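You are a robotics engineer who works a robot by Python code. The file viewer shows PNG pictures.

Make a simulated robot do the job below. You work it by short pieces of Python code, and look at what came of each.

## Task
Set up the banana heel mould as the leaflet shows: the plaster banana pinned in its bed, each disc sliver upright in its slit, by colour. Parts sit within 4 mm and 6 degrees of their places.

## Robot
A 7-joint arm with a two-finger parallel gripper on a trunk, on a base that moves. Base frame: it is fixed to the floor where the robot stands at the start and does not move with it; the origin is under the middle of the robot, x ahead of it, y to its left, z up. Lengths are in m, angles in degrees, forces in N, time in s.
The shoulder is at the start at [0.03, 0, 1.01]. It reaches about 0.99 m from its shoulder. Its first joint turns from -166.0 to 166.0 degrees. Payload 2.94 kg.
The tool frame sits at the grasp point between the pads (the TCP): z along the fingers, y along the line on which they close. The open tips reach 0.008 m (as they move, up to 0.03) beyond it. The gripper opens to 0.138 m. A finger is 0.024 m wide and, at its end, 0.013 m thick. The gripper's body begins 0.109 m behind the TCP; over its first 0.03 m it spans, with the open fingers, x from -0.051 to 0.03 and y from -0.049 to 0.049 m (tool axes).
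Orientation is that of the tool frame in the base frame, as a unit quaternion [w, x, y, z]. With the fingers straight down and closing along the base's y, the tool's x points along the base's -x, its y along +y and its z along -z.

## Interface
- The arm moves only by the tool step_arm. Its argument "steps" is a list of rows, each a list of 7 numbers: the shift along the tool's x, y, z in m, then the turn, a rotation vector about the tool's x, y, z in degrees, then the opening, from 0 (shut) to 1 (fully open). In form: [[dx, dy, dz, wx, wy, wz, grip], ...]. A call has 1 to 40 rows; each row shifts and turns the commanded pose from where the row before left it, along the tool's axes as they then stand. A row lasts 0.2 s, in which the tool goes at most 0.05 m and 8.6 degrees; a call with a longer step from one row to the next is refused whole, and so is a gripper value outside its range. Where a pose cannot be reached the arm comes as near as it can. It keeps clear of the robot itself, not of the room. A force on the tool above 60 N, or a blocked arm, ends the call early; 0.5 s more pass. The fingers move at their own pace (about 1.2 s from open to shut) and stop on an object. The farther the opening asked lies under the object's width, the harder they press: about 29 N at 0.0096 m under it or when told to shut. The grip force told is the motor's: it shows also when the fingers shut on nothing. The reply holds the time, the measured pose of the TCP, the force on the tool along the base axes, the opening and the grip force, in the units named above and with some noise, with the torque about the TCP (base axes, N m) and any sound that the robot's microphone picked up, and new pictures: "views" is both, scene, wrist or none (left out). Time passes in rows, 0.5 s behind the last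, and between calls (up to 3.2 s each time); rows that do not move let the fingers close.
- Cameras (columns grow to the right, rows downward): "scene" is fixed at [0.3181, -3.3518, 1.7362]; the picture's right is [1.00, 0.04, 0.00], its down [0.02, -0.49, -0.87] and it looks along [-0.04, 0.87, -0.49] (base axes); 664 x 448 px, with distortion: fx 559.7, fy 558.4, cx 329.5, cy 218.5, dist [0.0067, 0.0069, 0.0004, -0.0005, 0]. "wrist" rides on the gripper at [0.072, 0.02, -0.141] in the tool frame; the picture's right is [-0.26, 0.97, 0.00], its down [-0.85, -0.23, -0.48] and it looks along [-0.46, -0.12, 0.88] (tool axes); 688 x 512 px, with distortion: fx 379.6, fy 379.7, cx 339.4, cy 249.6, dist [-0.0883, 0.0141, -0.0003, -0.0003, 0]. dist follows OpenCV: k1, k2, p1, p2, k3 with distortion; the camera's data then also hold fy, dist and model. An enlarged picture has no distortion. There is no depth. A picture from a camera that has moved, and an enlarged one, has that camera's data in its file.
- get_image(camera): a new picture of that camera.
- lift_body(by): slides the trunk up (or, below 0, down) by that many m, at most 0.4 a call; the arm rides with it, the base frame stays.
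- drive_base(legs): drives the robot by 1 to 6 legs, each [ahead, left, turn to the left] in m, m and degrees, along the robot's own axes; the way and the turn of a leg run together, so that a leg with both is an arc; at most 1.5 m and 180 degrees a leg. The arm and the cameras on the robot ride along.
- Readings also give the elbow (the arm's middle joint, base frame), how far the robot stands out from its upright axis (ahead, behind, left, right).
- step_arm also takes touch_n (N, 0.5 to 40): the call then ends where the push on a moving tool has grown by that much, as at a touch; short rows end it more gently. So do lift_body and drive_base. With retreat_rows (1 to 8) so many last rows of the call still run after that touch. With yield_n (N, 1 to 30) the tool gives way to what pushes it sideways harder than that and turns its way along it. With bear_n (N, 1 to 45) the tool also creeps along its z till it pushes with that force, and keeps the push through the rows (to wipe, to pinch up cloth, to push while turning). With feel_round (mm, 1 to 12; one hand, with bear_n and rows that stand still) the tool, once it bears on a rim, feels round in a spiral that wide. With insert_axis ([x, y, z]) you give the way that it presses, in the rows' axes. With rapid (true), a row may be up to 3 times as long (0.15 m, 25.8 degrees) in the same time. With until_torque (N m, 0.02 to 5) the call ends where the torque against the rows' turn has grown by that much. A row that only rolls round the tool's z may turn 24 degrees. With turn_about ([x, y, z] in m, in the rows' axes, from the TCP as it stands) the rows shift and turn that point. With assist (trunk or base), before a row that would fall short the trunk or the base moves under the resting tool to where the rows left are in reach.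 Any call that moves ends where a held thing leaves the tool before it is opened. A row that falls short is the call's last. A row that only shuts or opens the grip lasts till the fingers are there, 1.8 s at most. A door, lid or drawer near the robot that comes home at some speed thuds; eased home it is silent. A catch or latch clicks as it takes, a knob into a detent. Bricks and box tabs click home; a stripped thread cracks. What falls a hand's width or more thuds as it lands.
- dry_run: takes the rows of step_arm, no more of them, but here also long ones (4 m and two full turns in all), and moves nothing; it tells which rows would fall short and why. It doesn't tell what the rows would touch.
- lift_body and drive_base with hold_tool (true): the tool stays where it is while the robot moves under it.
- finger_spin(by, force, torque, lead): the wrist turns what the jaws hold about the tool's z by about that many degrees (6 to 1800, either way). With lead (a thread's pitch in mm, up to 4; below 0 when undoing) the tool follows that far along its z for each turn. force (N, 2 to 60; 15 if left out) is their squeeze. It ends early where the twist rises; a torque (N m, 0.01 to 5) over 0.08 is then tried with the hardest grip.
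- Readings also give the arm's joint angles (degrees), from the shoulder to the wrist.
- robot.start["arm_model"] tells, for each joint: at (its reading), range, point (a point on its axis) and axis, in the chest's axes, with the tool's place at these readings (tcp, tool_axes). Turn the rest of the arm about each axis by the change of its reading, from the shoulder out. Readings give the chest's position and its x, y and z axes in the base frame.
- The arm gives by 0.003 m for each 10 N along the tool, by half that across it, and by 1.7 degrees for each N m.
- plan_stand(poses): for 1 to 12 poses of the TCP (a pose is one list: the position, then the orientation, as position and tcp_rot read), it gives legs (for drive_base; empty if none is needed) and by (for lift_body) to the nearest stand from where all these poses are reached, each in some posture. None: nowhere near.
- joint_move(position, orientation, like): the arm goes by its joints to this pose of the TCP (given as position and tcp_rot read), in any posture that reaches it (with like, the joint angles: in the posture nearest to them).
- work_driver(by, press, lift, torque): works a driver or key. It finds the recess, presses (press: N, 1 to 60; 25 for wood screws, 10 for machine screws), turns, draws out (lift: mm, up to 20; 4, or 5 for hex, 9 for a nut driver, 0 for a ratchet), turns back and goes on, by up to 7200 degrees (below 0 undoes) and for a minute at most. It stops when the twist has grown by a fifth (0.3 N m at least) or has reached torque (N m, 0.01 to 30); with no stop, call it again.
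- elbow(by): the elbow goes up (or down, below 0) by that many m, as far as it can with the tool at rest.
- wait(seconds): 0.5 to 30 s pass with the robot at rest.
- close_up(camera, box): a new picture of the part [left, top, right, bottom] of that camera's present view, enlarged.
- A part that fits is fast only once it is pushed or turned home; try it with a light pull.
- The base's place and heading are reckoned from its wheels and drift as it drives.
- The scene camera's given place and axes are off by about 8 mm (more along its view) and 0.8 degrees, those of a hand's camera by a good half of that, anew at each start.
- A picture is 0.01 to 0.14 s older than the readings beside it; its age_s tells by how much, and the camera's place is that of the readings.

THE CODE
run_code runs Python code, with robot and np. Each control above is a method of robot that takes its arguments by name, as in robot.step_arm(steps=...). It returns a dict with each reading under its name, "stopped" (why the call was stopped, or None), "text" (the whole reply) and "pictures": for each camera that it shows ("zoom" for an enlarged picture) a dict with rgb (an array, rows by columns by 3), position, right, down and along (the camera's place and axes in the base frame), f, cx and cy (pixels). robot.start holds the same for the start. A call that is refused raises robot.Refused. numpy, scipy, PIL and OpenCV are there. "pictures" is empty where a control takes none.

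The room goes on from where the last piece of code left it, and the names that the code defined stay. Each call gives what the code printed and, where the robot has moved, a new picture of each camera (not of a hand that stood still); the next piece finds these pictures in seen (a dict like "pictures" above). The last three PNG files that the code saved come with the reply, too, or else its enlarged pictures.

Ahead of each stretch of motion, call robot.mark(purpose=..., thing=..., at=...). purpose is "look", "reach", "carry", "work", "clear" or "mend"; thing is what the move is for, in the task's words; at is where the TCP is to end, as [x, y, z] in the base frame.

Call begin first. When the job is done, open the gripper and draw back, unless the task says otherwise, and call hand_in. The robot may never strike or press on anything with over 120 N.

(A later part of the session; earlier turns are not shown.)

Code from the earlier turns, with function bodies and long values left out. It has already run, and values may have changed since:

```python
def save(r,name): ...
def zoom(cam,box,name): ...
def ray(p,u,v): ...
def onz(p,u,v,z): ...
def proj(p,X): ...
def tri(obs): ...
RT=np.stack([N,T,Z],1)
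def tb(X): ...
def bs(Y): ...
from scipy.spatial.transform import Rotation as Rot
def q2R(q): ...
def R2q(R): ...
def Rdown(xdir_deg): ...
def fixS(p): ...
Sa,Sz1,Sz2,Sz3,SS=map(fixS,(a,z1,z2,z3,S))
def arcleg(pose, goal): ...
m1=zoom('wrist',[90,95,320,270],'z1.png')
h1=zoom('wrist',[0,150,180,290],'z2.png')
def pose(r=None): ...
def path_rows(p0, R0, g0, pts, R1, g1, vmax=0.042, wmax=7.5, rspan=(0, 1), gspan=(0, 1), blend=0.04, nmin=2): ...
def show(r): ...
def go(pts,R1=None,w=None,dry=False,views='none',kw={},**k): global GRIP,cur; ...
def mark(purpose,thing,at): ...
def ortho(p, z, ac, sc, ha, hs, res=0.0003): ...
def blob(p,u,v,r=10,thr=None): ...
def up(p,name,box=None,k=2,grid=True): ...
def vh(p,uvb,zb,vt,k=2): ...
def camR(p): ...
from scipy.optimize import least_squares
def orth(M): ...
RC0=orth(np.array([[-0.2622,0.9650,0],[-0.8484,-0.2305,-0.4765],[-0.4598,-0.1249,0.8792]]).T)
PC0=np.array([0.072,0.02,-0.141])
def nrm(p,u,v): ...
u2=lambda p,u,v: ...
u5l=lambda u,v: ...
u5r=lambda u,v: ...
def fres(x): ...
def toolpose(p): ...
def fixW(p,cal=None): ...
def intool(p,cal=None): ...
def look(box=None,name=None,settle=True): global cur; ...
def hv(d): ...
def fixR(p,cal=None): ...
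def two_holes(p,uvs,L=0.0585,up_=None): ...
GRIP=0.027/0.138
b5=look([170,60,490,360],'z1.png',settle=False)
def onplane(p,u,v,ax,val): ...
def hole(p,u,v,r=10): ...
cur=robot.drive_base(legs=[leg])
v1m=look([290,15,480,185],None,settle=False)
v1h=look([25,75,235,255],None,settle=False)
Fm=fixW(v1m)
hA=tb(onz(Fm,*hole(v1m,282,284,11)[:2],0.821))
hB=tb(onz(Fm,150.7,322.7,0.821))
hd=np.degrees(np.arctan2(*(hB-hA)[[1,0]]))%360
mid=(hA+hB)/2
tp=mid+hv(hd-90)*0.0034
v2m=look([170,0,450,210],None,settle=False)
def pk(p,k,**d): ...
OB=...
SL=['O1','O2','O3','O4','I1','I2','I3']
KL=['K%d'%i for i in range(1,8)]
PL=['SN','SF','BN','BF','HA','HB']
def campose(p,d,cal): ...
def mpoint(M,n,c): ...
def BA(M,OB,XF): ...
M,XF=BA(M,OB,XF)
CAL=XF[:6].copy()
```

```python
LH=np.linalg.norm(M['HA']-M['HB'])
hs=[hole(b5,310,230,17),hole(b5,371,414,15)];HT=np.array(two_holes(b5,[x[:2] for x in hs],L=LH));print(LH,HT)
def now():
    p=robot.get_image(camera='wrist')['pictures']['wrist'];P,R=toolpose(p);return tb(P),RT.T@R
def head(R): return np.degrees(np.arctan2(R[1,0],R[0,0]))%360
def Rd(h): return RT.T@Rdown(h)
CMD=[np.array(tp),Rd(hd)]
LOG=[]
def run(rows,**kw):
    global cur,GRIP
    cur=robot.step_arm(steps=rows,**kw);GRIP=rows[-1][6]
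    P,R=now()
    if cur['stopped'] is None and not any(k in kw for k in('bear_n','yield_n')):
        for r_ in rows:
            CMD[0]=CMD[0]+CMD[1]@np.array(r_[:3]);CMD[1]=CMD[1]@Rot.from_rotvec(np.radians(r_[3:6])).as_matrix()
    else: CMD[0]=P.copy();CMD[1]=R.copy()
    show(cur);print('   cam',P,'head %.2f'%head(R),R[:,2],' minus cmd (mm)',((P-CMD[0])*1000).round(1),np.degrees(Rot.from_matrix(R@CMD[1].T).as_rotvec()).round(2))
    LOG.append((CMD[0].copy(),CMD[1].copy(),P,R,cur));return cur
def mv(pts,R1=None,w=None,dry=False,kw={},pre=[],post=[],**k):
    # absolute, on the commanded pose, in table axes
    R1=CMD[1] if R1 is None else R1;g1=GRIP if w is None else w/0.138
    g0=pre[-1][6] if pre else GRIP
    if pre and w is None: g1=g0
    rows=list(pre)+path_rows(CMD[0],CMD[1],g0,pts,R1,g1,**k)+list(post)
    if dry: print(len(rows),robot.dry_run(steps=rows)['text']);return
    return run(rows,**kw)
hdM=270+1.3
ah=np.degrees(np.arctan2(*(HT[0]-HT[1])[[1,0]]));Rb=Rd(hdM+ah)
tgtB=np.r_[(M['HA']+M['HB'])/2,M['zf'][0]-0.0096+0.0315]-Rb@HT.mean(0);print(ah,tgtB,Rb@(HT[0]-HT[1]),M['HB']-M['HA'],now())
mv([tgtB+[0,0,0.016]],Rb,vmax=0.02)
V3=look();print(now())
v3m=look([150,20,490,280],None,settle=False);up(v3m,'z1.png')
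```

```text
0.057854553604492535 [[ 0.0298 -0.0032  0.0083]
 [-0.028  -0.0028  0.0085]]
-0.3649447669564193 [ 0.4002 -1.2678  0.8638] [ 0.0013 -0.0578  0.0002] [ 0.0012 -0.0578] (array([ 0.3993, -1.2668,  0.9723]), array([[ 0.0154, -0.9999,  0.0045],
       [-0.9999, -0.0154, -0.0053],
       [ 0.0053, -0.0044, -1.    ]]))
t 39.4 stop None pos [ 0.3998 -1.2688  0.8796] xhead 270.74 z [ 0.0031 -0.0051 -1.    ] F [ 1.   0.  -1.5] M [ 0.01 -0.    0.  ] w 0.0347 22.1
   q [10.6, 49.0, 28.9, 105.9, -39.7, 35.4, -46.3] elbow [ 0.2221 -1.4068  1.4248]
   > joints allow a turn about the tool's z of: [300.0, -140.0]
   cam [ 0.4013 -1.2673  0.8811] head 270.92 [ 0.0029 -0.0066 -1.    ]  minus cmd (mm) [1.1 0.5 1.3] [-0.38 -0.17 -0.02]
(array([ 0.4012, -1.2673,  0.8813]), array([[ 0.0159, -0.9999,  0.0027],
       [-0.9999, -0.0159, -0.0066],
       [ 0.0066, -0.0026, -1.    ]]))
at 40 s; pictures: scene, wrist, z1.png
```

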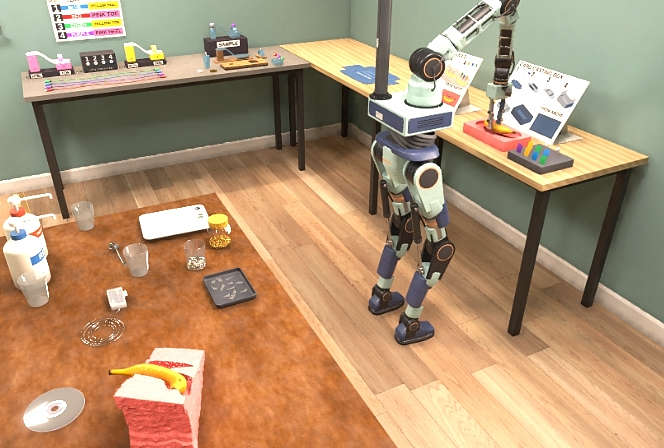

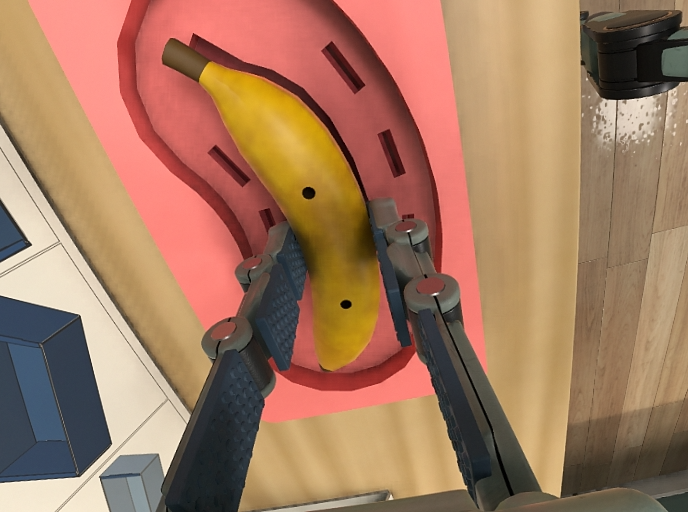

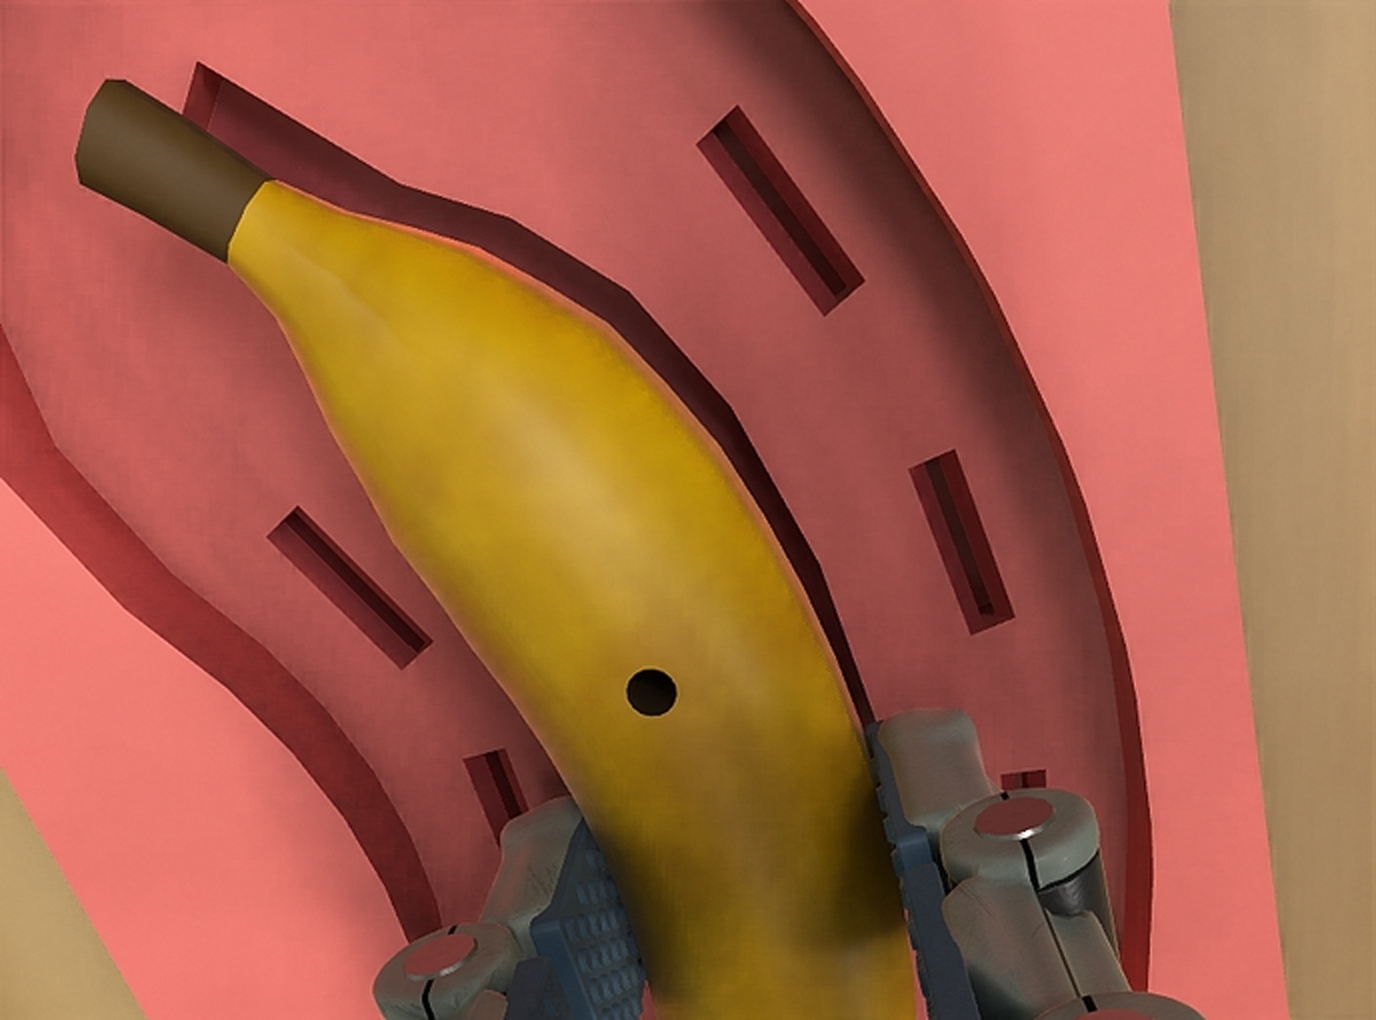

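```python
OB.append(dict(p=v3m,free=False,o=pk(v3m,2,O4=[(865,282),(825,317),(738,105),(696,144)],O3=[(1015,617),(972,635),(954,449),(909,468)],O2=[None,None,(1045,769),(1001,773)],I3=[(433,641),(403,670),(298,506),(267,537)],I2=[None,None,(501,749),(464,760)],SN=(199,62))))
M,XF=BA(M,OB,XF);CAL=XF[:6].copy()
for k,v in M.items(): print(k,v[:2],np.degrees(v[2:]).round(2))
LH=np.linalg.norm(M['HA']-M['HB']);HT=np.array(two_holes(b5,[x[:2] for x in hs],L=LH));print(LH,HT)
def truepose(ob):
    P,Rt=toolpose(ob['p']);d=ob['d'];return tb(P)+d[:3],Rot.from_rotvec(d[3:6]).as_matrix()@RT.T@Rt
P,R=truepose(OB[-1]);dn=R@(toolpose(b5)[1].T@[0,0,-1.]);print('banana down',dn)
for x_,n in zip(HT,('HB','HA')):
    X=P+R@x_;print(n,'top',X,'bottom err mm',((X+dn*0.0315)-mpoint(M,n,None))*1000)
print(tb(cur['position'])-P)
```

```text
rms 0.6362083149210099 max 3.1794053635981867 cal [  6.6501   2.2769   5.2244  -0.5802 -10.0278  -2.0208  25.7422   7.7125]
[[-1.2206  6.4463  0.3989 -0.2626 -0.0117  6.3522]
 [ 0.1982  0.3231 -0.0378 -0.4816 -0.1953 -0.1588]
 [ 0.3957 -0.2549 -1.0174  0.3431 -0.1959  0.651 ]
 [-0.6325 -0.0676  0.7618 -0.3666  0.406  -0.5211]]
zf [0.8309] []
zk [0.8323] []
db [0.0096] []
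LW [0.0241 0.0062] []
KW [0.0242 0.0059] []
O1 [ 0.3766 -1.2012] [-22.38]
O2 [ 0.3649 -1.2461] [-6.62]
O3 [ 0.3659 -1.2923] [9.32]
O4 [ 0.3797 -1.3365] [25.08]
I1 [ 0.4454 -1.2282] [-23.4]
I2 [ 0.4374 -1.2676] [1.51]
I3 [ 0.4469 -1.3065] [26.37]
K1 [ 0.343  -1.4929] [1.36]
K2 [ 0.3441 -1.5366] [1.45]
K3 [ 0.3451 -1.5802] [1.59]
K4 [ 0.3461 -1.624 ] [1.13]
K5 [ 0.4028 -1.4914] [2.49]
K6 [ 0.4038 -1.5353] [1.99]
K7 [ 0.4049 -1.579 ] [1.7]
SN [ 0.4405 -1.3679] []
SF [ 0.4491 -1.3582] []
BN [ 0.4266 -1.1807] []
BF [ 0.4333 -1.1859] []
HA [ 0.4031 -1.2392] []
HB [ 0.4043 -1.2974] []
0.05816415944372613 [[ 0.0295 -0.0034  0.0091]
 [-0.0286 -0.003   0.0093]]
banana down [-0.0029 -0.0113 -0.9999]
HB top [ 0.4045 -1.2969  0.8732] bottom err mm [ 0.019   0.1421 20.4324]
HA top [ 0.4032 -1.2387  0.8725] bottom err mm [-0.0297  0.1374 19.7785]
[-0.0009 -0.0014 -0.0022]
at 40 s; pictures: none, as the robot has not moved
```

```python
def line(steps,dirn=(0,0,-1.)):
    d=CMD[1].T@np.array(dirn,float);return [[float(x) for x in d*s]+[0,0,0,GRIP] for s in steps]
run(line([0.003]*4+[0.002]*2+[0.001]*8),touch_n=3)
V4=look();print(now(),cur['mean force'] if 'mean force' in cur else cur['text'])
v4m=look([150,20,490,280],None,settle=False);up(v4m,'z1.png')
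s4=fixS(zoom('scene',[460,100,535,150],'z2.png'))
```

```text
t 43.0 stop stopped in row 13: the force on the tool changed by as much as was asked; the commanded pose now lies on the row's line, as far along as the tool got pos [ 0.4    -1.2684  0.8605] xhead 270.74 z [ 0.0048 -0.0041 -1.    ] F [-0.8  0.2  0.4] M [0.06 0.   0.02] w 0.0347 22.3
   q [9.5, 51.3, 27.2, 105.3, -41.0, 33.4, -45.4] elbow [ 0.2336 -1.4032  1.4117]
   > joints allow a turn about the tool's z of: [300.0, -140.0]
   > stopped in row 13: the force on the tool changed by as much as was asked; the commanded pose now lies on the row's line, as far along as the tool got
   cam [ 0.4013 -1.2692  0.8601] head 270.81 [ 0.0042 -0.0031 -1.    ]  minus cmd (mm) [0. 0. 0.] [0. 0. 0.]
(array([ 0.4013, -1.2692,  0.8601]), array([[ 0.0141, -0.9999,  0.0043],
       [-0.9999, -0.0141, -0.0031],
       [ 0.0031, -0.0042, -1.    ]])) [-0.15, 0.32, 0.3]
at 43 s; pictures: scene, wrist, z1.png, z2.png
```

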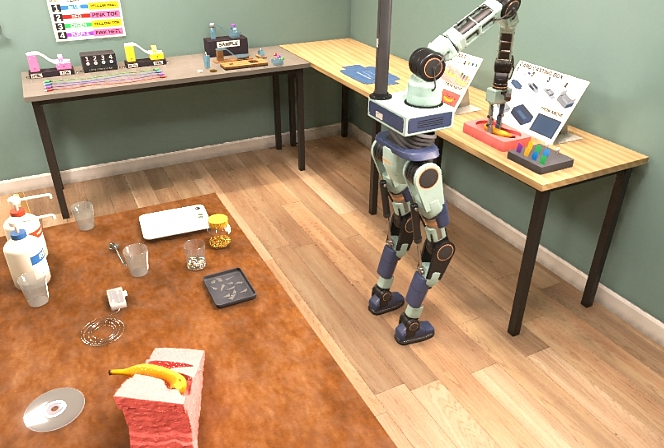

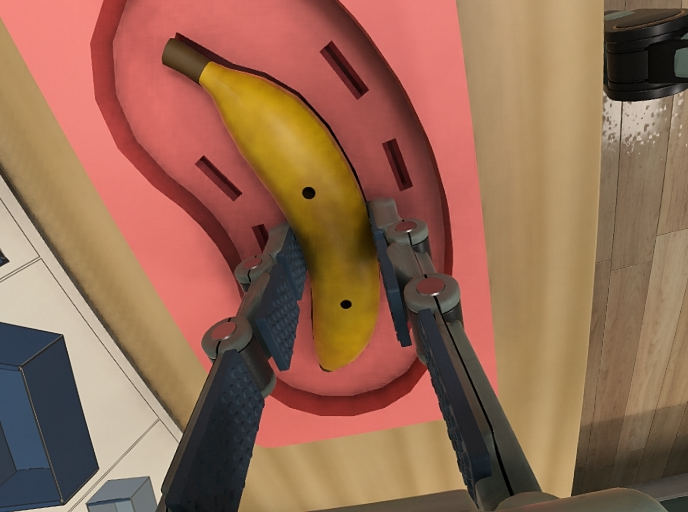

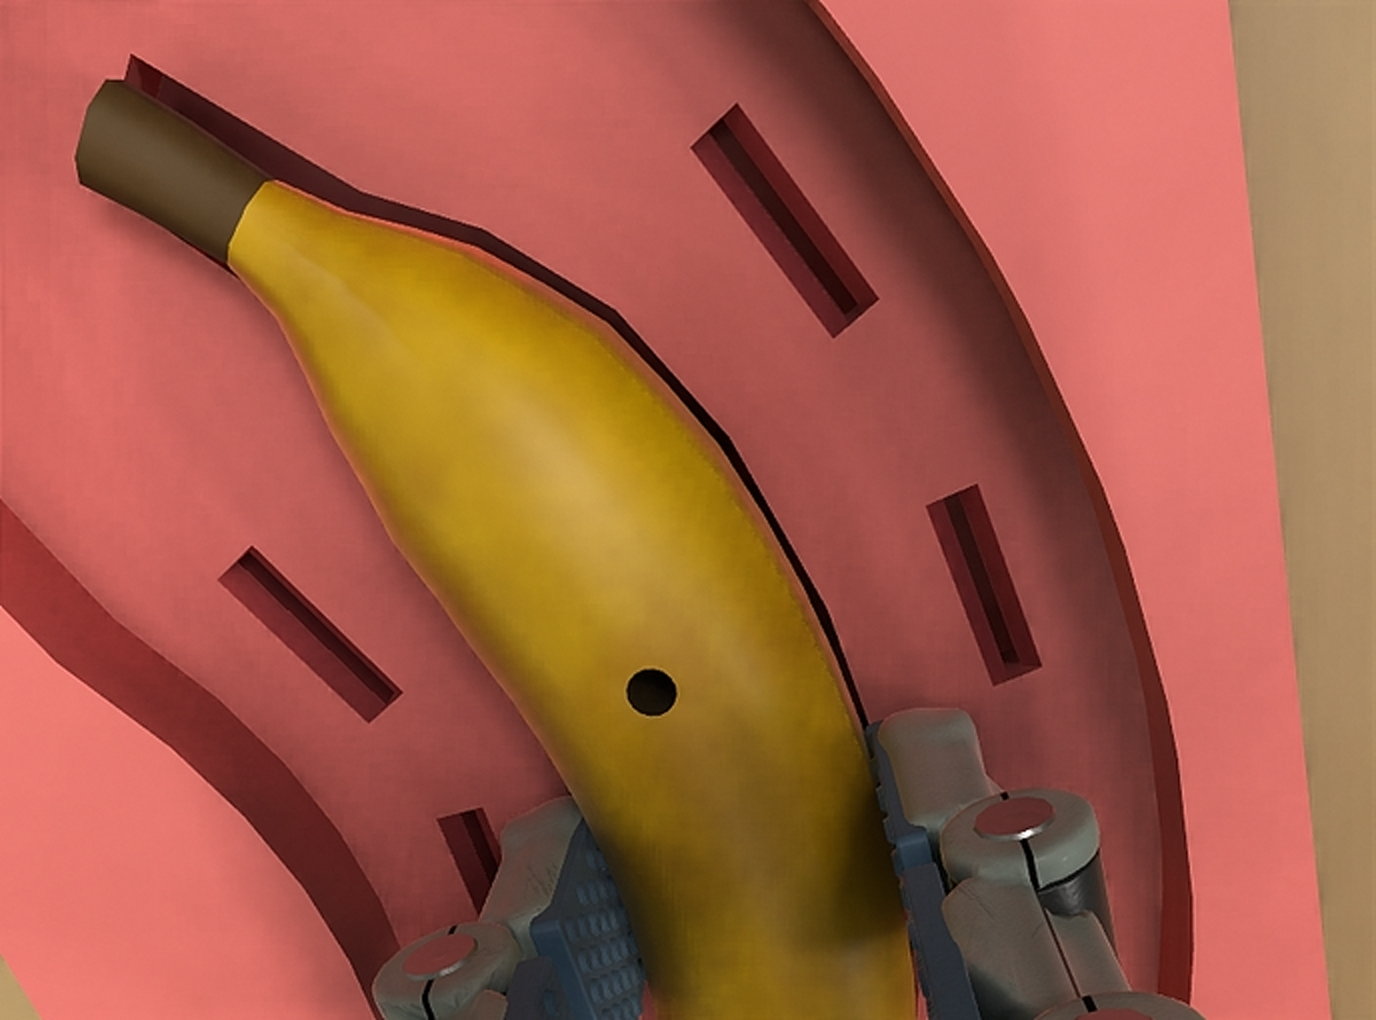

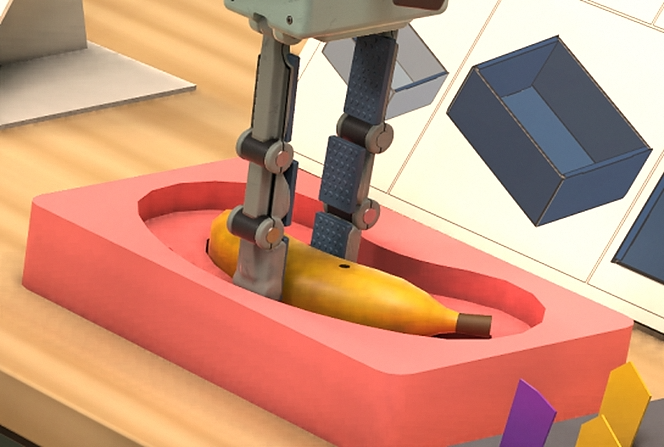

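```python
OB.append(dict(p=v4m,free=False,o=pk(v4m,2,O4=[(880,300),(835,339),(737,102),(690,147)],O3=[(1043,666),(994,686),(977,484),(926,505)],I3=[(404,692),(370,724),(253,545),(218,579)],I2=[None,None,(482,807),(438,818)],SN=(131,54))))
M,XF=BA(M,OB,XF);CAL=XF[:6].copy()
print(M['zf'],M['LW'])
hs4=[hole(v4m,325.5,346,16)];print(hs4,hole(v3m,325.5,346,16))
LH=np.linalg.norm(M['HA']-M['HB']);HT=np.array(two_holes(b5,[x[:2] for x in hs],L=LH));print(LH,HT)
for ob in OB[-2:]:
  P,R=truepose(ob);dn=R@(toolpose(b5)[1].T@[0,0,-1.]);print('banana down',dn)
  for x_,n in zip(HT,('HB','HA')):
    X=P+R@x_;print(n,'top',X,'top err',(X[:2]-M[n])*1000,'bottom err mm',((X+dn*0.0315)-mpoint(M,n,None))*1000)
for ob in OB[1:]:
  P,R=truepose(ob);print('reading-true',(tb(ob['p']['rd']['position'])-P)*1000,'cam-true',-ob['d'][:3]*1000)
```

```text
rms 0.6689080310889426 max 3.866180002426826 cal [  6.6938   2.4022   5.2463   0.0244 -10.2488  -1.611   25.7646   7.7254]
[[-1.3157  7.2652  0.4311 -0.2645 -0.0005  6.1512]
 [ 0.1827  0.3528  0.0601 -0.4981 -0.1108 -0.314 ]
 [ 0.5149 -0.7479 -1.483   0.0776 -0.2753  0.4026]
 [-0.4342 -0.5625 -0.1454 -0.5579  0.7551 -0.8182]
 [-0.253   1.0413  1.1664  0.5342 -0.5759  0.6825]]
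[0.8293] [0.0243 0.0063]
[(325.3526372909546, 345.7650547027588, 24.736207962036133)] (325.37411975860596, 345.83001708984375, 24.66841697692871)
0.05837585955935405 [[ 0.0294 -0.0034  0.0096]
 [-0.029  -0.0031  0.0098]]
banana down [-0.0033 -0.0115 -0.9999]
HB top [ 0.4047 -1.2972  0.8718] top err [0.1    0.4688] bottom err mm [-0.0032  0.1066 20.6585]
HA top [ 0.4035 -1.2389  0.8711] top err [0.0663 0.4643] bottom err mm [-0.0369  0.1021 19.9914]
banana down [-0.0004 -0.0069 -1.    ]
HB top [ 0.405  -1.2975  0.8518] top err [0.3668 0.2188] bottom err mm [0.3539 0.0024 0.6271]
HA top [ 0.4038 -1.2391  0.8514] top err [0.3529 0.2172] bottom err mm [0.34   0.0007 0.2265]
reading-true [ 0.2044 -0.5977 -1.3773] cam-true [-0.1827 -0.3528 -0.0601]
reading-true [-0.0545  0.0973  0.0771] cam-true [-0.5149  0.7479  1.483 ]
reading-true [-1.1047 -0.9331 -1.3323] cam-true [0.4342 0.5625 0.1454]
reading-true [-1.0238 -0.2519 -0.7272] cam-true [ 0.253  -1.0413 -1.1664]
at 43 s; pictures: none, as the robot has not moved
```

```python
def obpic(p,d):
    c,Rc=campose(p,d,CAL);q=dict(p);q.update(position=c,right=Rc[:,0],down=Rc[:,1],along=Rc[:,2]);return q   # table axes
q=obpic(v1h,OB[1]['d']);zk=M['zk'][0]
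PIN=[]
for top,ho in[((903,829),(948,778)),((684,890),(739,837))]:
    t_=onz(q,top[0]/2-.25,top[1]/2-.25,zk+0.0336);h_=onz(q,ho[0]/2-.25,ho[1]/2-.25,zk);print(t_,h_);PIN.append(h_)
print('head dia',np.linalg.norm(onz(q,888/2,792/2,zk+.025)-onz(q,944/2,837/2,zk+.025)))
def griprow(w): return [0,0,0,0,0,0,w/0.138]
R0=Rd(271.4)
mark('clear','plaster banana',CMD[0]+[0,0,0.07])
run([griprow(0.046)])
V5=look(settle=False);v5m=look([150,60,490,340],None,settle=False)
tp=np.r_[PIN[0][:2],0.912]
mark('reach','first pin',np.r_[PIN[0][:2],0.875])
mv([CMD[0]+[0,0,0.075],tp+[0,0,0.025],tp],R0,w=0.036,gspan=(0.3,0.9),vmax=0.035,blend=[0.04,0.03])
V6=look()
```

```text
[ 0.4637 -1.5248  0.8643] [ 0.4638 -1.5274  0.8307]
[ 0.4651 -1.5843  0.8643] [ 0.4653 -1.5876  0.8307]
head dia 0.01628445925034071
t 44.0 stop None pos [ 0.4    -1.2683  0.8605] xhead 270.74 z [ 0.0048 -0.0041 -1.    ] F [0.2 0.4 0.1] M [0.01 0.   0.  ] w 0.0459 0.2
   q [9.5, 51.3, 27.3, 105.3, -41.0, 33.4, -45.4] elbow [ 0.2336 -1.4032  1.4117]
   > mean force: [-0.14, -0.12, -0.1]
   > joints allow a turn about the tool's z of: [300.0, -140.0]
   cam [ 0.4012 -1.269   0.86  ] head 270.81 [ 0.0041 -0.0026 -1.    ]  minus cmd (mm) [-0.1  0.1 -0.1] [0.03 0.01 0.  ]
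t 46.9 stop None pos [ 0.4629 -1.5258  0.9117] xhead 271.51 z [-0.0065  0.0031 -1.    ] F [0.2 0.1 0.5] M [-0.01 -0.    0.  ] w 0.0356 0.1
   q [39.2, 53.9, 32.9, 89.0, -35.8, 48.4, -82.9] elbow [ 0.1829 -1.5494  1.3983]
   > joints allow a turn about the tool's z of: [320.0, -100.0]
   cam [ 0.4645 -1.5269  0.9128] head 271.52 [-0.0074  0.0063 -1.    ]  minus cmd (mm) [0.7 0.6 0.8] [0.36 0.42 0.12]
at 47 s; pictures: scene, wrist, 104_zoom.png
```

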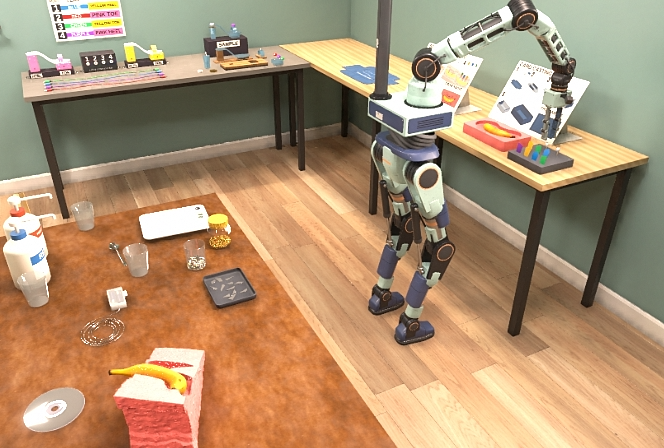

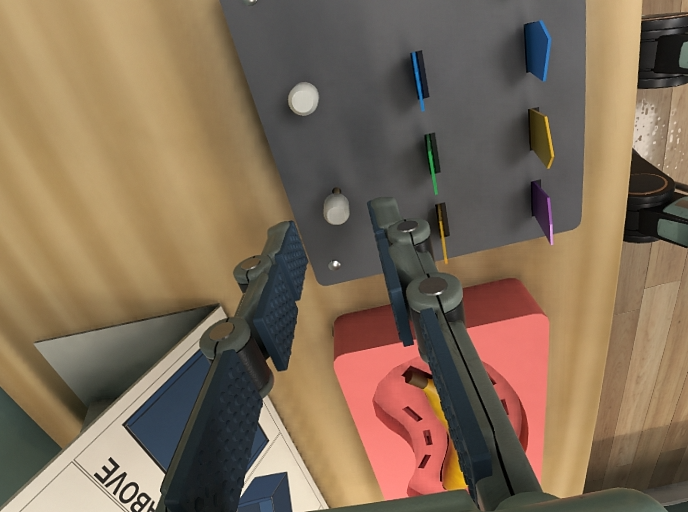

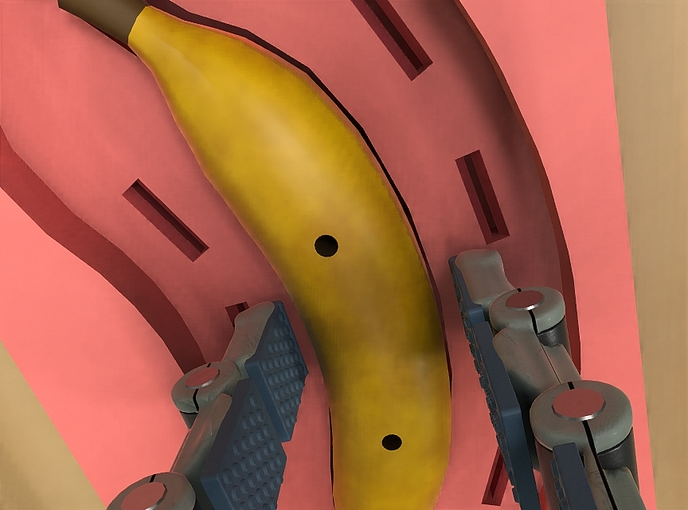

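```python
v6h=look([260,10,590,280],None,settle=False);up(v6h,'z1.png')
v6p=look([280,160,400,250],'z2.png',settle=False)
print(nrm(v5m,*hole(v5m,326,245,16)[:2])*380,nrm(v4m,*hs4[0][:2])*380)
print(nrm(v5m,*hole(v5m,391,442,15)[:2])*380,nrm(b5,*hs[1][:2])*380)
s6=fixS(zoom('scene',[520,115,580,175],'z3.png'))
```

```text
[-31.0717 -57.9032] [-31.0206 -56.8522]
[ 6.316  54.3553] [ 6.4644 54.7617]
at 47 s; pictures: z1.png, z2.png, z3.png
```

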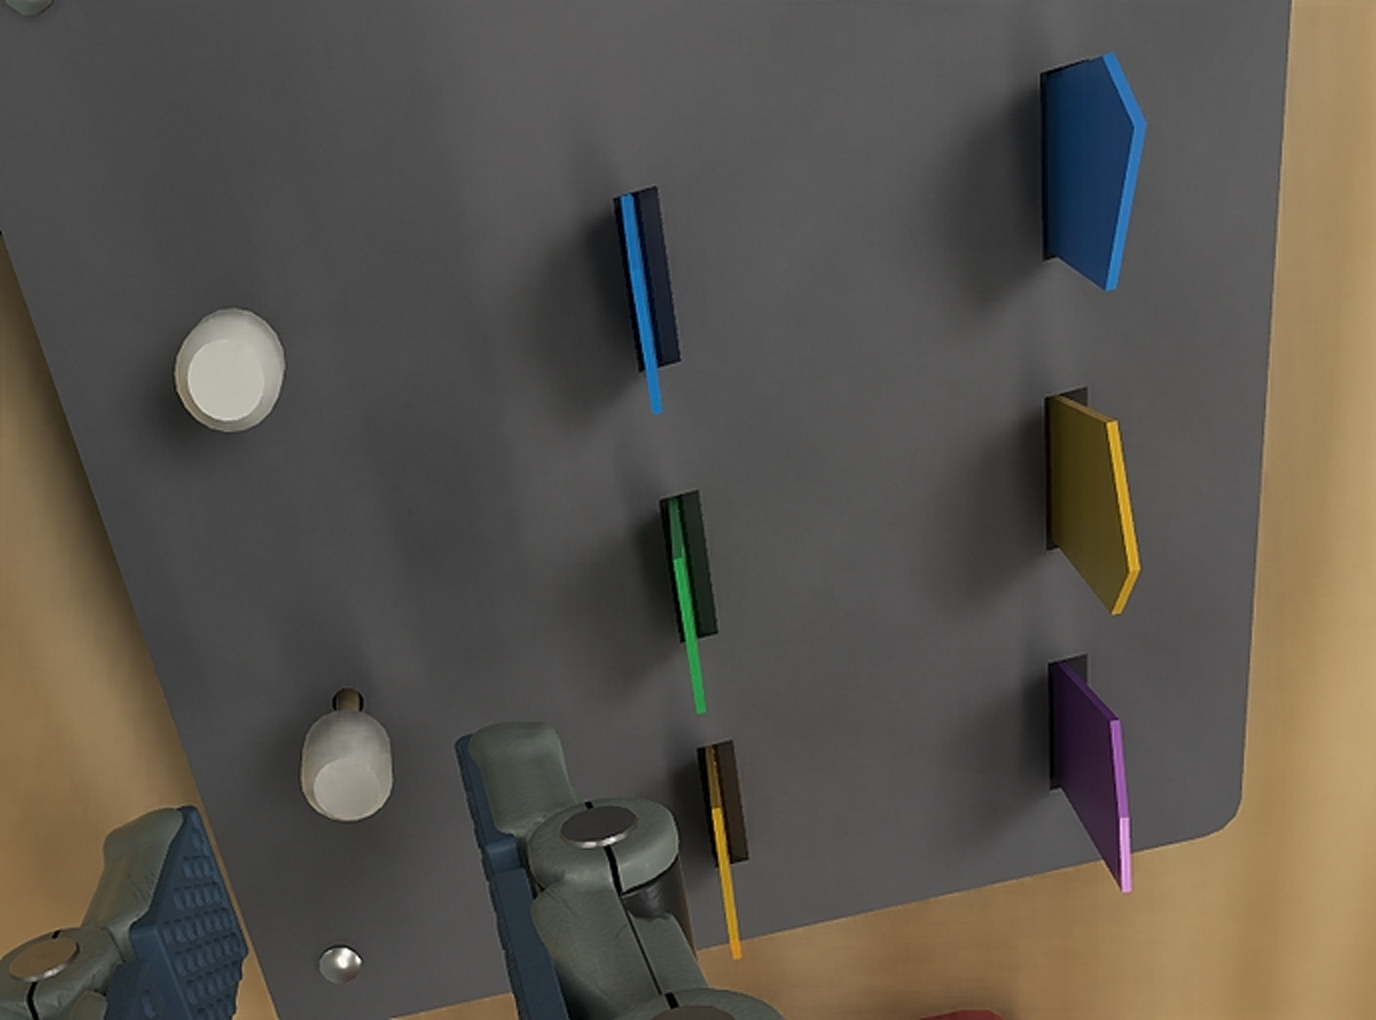

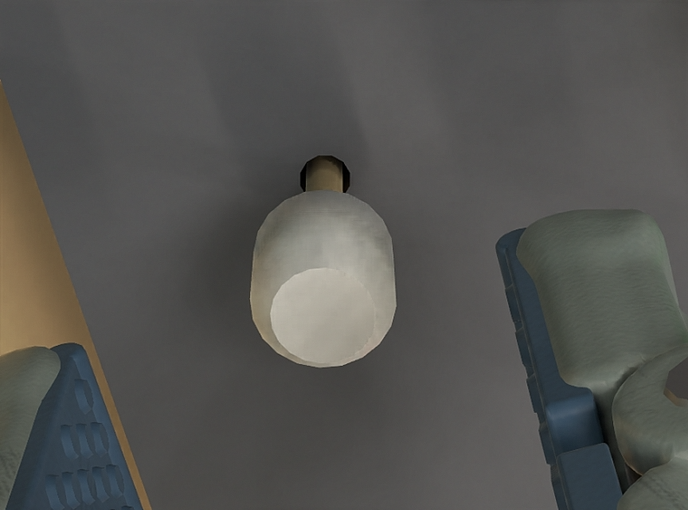

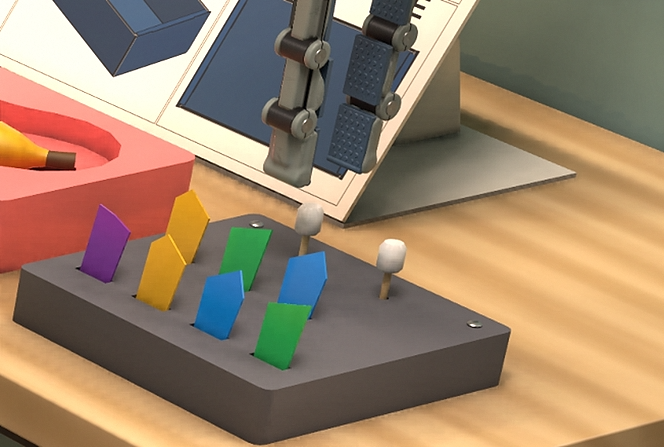

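```python
OB.append(dict(p=v6h,free=False,o=pk(v6h,2,K7=[(681,361),(639,373),(657,186),(613,198)],K6=[(718,632),(680,642),(699,490),(659,501)],K5=[(749,859),(714,868),(732,740),(696,749)],K1=[None,(1050,790),(1087,654),(1049,664)],K2=[None,(1047,550),(1087,387),(1045,398)],K3=[None,(1043,261),None,(1040,73)])))
M,XF=BA(M,OB,XF);CAL=XF[:6].copy()
for k,v in M.items(): print(k,v[:2],np.degrees(v[2:]).round(2))
q1=obpic(v1h,OB[1]['d']);q6=obpic(v6p,OB[-1]['d']);q6h=obpic(v6h,OB[-1]['d']);zk=M['zk'][0]
d2=lambda u,v:(u/2-.25,v/2-.25)
T1,e=tri([(q1,*d2(903,829)),(q6,322,315.5)]);print('top1',T1,e)
T2,e=tri([(q1,*d2(684,890)),(q6h,*d2(226,380))]);print('top2',T2,e)
print('hole1',onz(q6,325,178,zk),'dia',np.linalg.norm(onz(q6,300,178,zk)-onz(q6,350,178,zk)),'shaft',np.linalg.norm(onz(q6,306,185,zk+.002)-onz(q6,343,185,zk+.002)))
print('head dia',np.linalg.norm(onz(q6,250,295,zk+.029)-onz(q6,396,295,zk+.029)),'top dia',np.linalg.norm(onz(q6,270,316,T1[2])-onz(q6,374,316,T1[2])))
P,R=truepose(OB[-1]);print('true',P,R[:,2],'cmd',CMD[0],'reading',tb(cur['position']))
for n,a_,b_ in[('purple L',(830,313),(1126,890)),('purple R',(735,333),(1115,721)),('yellow2 apex',(612,384),(1134,571)),('blue3 apex',(396,448),(1139,125)),('blue3 L',(496,404),(1111,289)),('yel5 apex',(934,590),(732,923)),('yel5 R',(880,587),(717,809)),('green6 R',(696,655),(679,559)),('green6 L',(811,613),(701,712)),('blue7 L',(648,655),(657,412))]:
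    print(n,*tri([(q1,*d2(*a_)),(q6h,*d2(*b_))]))
```

```text
rms 0.727622372070608 max 3.85945715614249 cal [  6.6905   2.6231   5.229    1.0976 -10.0606  -0.8599  25.811    7.7459]
[[-0.8605  7.5827  0.547  -0.4658  0.2997  5.6788]
 [ 0.3324  0.5085  0.5482 -0.8919  0.0854 -0.6682]
 [ 0.4244 -1.0609 -1.2029  0.0223 -0.1871  0.1606]
 [-0.4331 -0.8972  0.0506 -0.5693  0.9085 -1.0822]
 [-0.2352  0.7023  1.3425  0.5062 -0.4575  0.4301]
 [-0.0835  0.5245 -1.1233  0.494  -0.3664  1.0527]]
zf [0.8294] []
zk [0.8309] []
db [0.0096] []
LW [0.0243 0.0063] []
KW [0.0243 0.0062] []
O1 [ 0.3769 -1.2014] [-22.47]
O2 [ 0.3651 -1.2465] [-6.7]
O3 [ 0.3661 -1.2929] [9.25]
O4 [ 0.3798 -1.3373] [25.06]
I1 [ 0.4459 -1.2287] [-23.47]
I2 [ 0.4379 -1.2682] [1.31]
I3 [ 0.4474 -1.3073] [26.18]
K1 [ 0.3428 -1.4944] [1.25]
K2 [ 0.3438 -1.5385] [1.27]
K3 [ 0.3448 -1.5825] [1.52]
K4 [ 0.3456 -1.6265] [1.23]
K5 [ 0.4028 -1.4931] [1.95]
K6 [ 0.4038 -1.5373] [1.56]
K7 [ 0.4047 -1.5813] [1.32]
SN [ 0.4409 -1.369 ] []
SF [ 0.4495 -1.3593] []
BN [ 0.4271 -1.1809] []
BF [ 0.4338 -1.1862] []
HA [ 0.4035 -1.2397] []
HB [ 0.4046 -1.2981] []
top1 [ 0.4641 -1.5264  0.8631] [array([0.1, 0.2]), array([ 0.8, -0.4])]
top2 [ 0.4656 -1.5864  0.8628] [array([0.1, 0.1]), array([ 0.3, -0.1])]
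hole1 [ 0.4635 -1.528   0.8309] dia 0.005373106816052756 shaft 0.003946211358213761
head dia 0.013993639854034212 top dia 0.009849891118832211
true [ 0.4642 -1.5269  0.9131] [-0.0049  0.0032 -1.    ] cmd [ 0.4638 -1.5274  0.912 ] reading [ 0.4627 -1.5255  0.9122]
purple L [ 0.3504 -1.4825  0.8671] [array([-0.1, -0.1]), array([-0.2,  0.1])]
purple R [ 0.3494 -1.5081  0.8599] [array([-0.1, -0. ]), array([-0.1,  0.1])]
yellow2 apex [ 0.3519 -1.5343  0.8682] [array([-0.2, -0.2]), array([-0.4,  0.2])]
blue3 apex [ 0.3524 -1.5885  0.8663] [array([-0.1, -0. ]), array([-0.1,  0.1])]
blue3 L [ 0.35   -1.569   0.8562] [array([0.1, 0.1]), array([ 0.2, -0.1])]
yel5 apex [ 0.4107 -1.4902  0.8656] [array([-0.8, -0.9]), array([-1.4,  0.7])]
yel5 R [ 0.4089 -1.5064  0.8571] [array([-0.1, -0.1]), array([-0.2,  0.1])]
green6 R [ 0.4114 -1.55    0.8659] [array([0.1, 0.1]), array([ 0.2, -0.1])]
green6 L [ 0.41   -1.5239  0.8588] [array([-0.4, -0.4]), array([-0.8,  0.4])]
blue7 L [ 0.4103 -1.5677  0.8559] [array([-0.2, -0.2]), array([-0.4,  0.2])]
at 47 s; pictures: none, as the robot has not moved
```

```python
def Rax(h,zax):
    z=np.array(zax,float);z/=np.linalg.norm(z);x=hv(h);x=x-z*(x@z);x/=np.linalg.norm(x);return np.stack([x,np.cross(z,x),z],1)
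off=P-CMD[0]
Rp=Rax(271.3,[-0.006,-0.028,-1])
g_=T1-Rp[:,2]*0.014
mv([g_-off],Rp,w=0.028,vmax=0.012)
V7=look(settle=False)
run([griprow(0.004)])
v7p=look([260,140,420,290],'z1.png',settle=False)
s7=fixS(zoom('scene',[530,125,575,165],'z2.png'))
```

```text
t 49.2 stop None pos [ 0.462  -1.5251  0.8763] xhead 271.67 z [-0.0081 -0.0213 -0.9997] F [-0.5  0.4  0.1] M [-0.    0.01  0.  ] w 0.0282 0.0
   q [36.6, 57.0, 29.8, 88.9, -38.2, 45.0, -80.3] elbow [ 0.2005 -1.5444  1.3805]
   > joints allow a turn about the tool's z of: [320.0, -110.0]
   cam [ 0.4624 -1.5247  0.8774] head 271.50 [-0.0097 -0.022  -0.9997]  minus cmd (mm) [-1.4  1.9  1.4] [0.35 0.22 0.19]
t 50.0 stop None pos [ 0.4622 -1.5251  0.8762] xhead 271.52 z [-0.0118 -0.0306 -0.9995] F [-0.   0.1  0.4] M [-0.   -0.01  0.  ] w 0.0142 24.8
   q [36.1, 56.9, 29.5, 88.7, -38.5, 45.2, -79.9] elbow [ 0.2023 -1.5411  1.3822]
   > mean force: [-0.08, 0.12, -0.25]
   > joints allow a turn about the tool's z of: [320.0, -110.0]
   cam [ 0.4632 -1.5255  0.8763] head 271.49 [-0.0119 -0.0301 -0.9995]  minus cmd (mm) [-0.6  1.1  0.3] [-0.12  0.35  0.17]
at 50 s; pictures: scene, wrist, z1.png, z2.png
```

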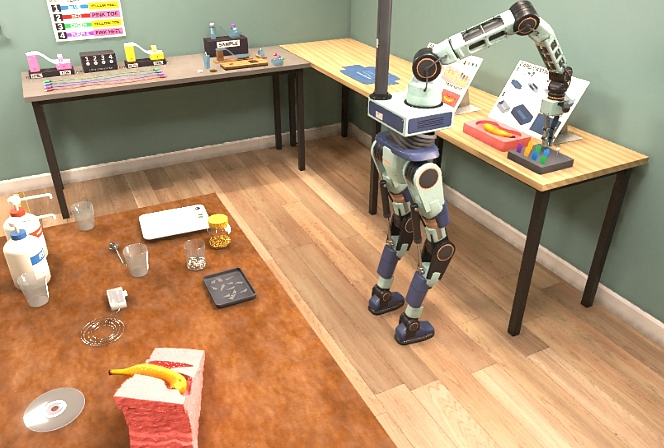

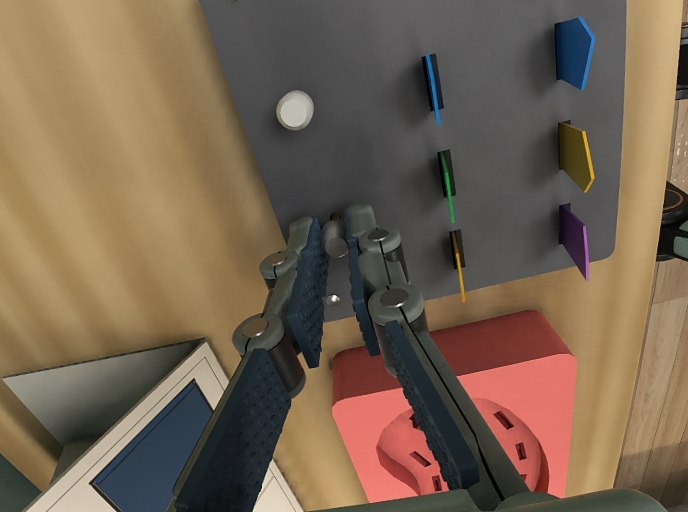

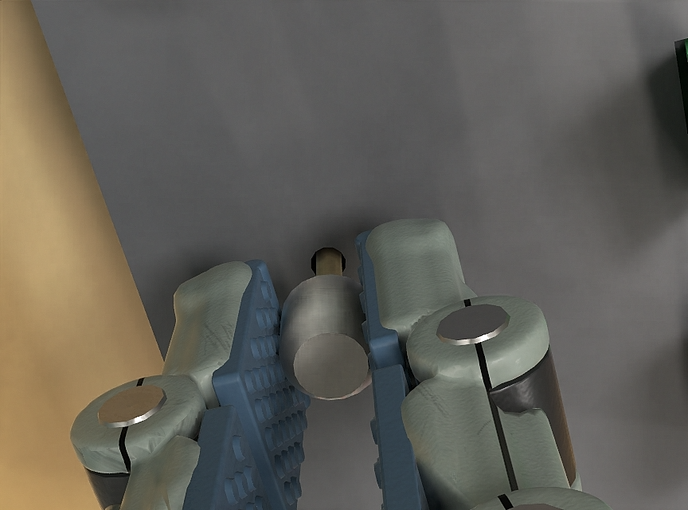

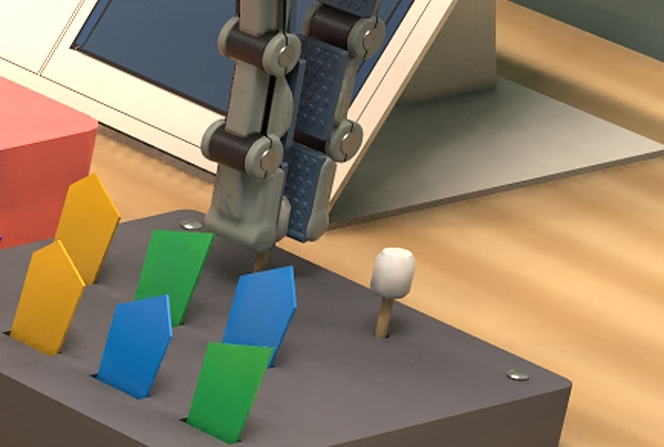

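```python
mark('carry','first pin',np.r_[M['HA'],0.884])
upv=-CMD[1][:,2]
tp=np.r_[M['HA'],0.942]
mv([CMD[0]+upv*0.085,tp+[0,0,0.025],tp],Rd(271.3),vmax=0.022,blend=[0.04,0.03],rspan=(0.15,0.8))
V8=look()
v8=look([220,20,500,290],None,settle=False);up(v8,'z1.png')
v8p=look([290,160,390,260],'z2.png',settle=False)
uv=proj(SS,bs(tp-[0,0,0.05]))[0];s8=fixS(zoom('scene',[uv[0]-27,uv[1]-20,uv[0]+27,uv[1]+20],'z3.png'))
```

```text
t 54.6 stop None pos [ 0.4018 -1.238   0.9427] xhead 271.41 z [-0.0038  0.0024 -1.    ] F [ 0.3 -0.1  0.4] M [ 0.    0.01 -0.01] w 0.0142 25.1
   q [10.8, 43.5, 33.9, 104.1, -33.9, 43.2, -48.8] elbow [ 0.199  -1.4002  1.4529]
   > joints allow a turn about the tool's z of: [290.0, -140.0]
   cam [ 0.4015 -1.2389  0.943 ] head 271.45 [-0.0043  0.0015 -1.    ]  minus cmd (mm) [-1.9  0.8  1. ] [0.08 0.25 0.15]
at 55 s; pictures: scene, wrist, z1.png, z2.png, z3.png
```

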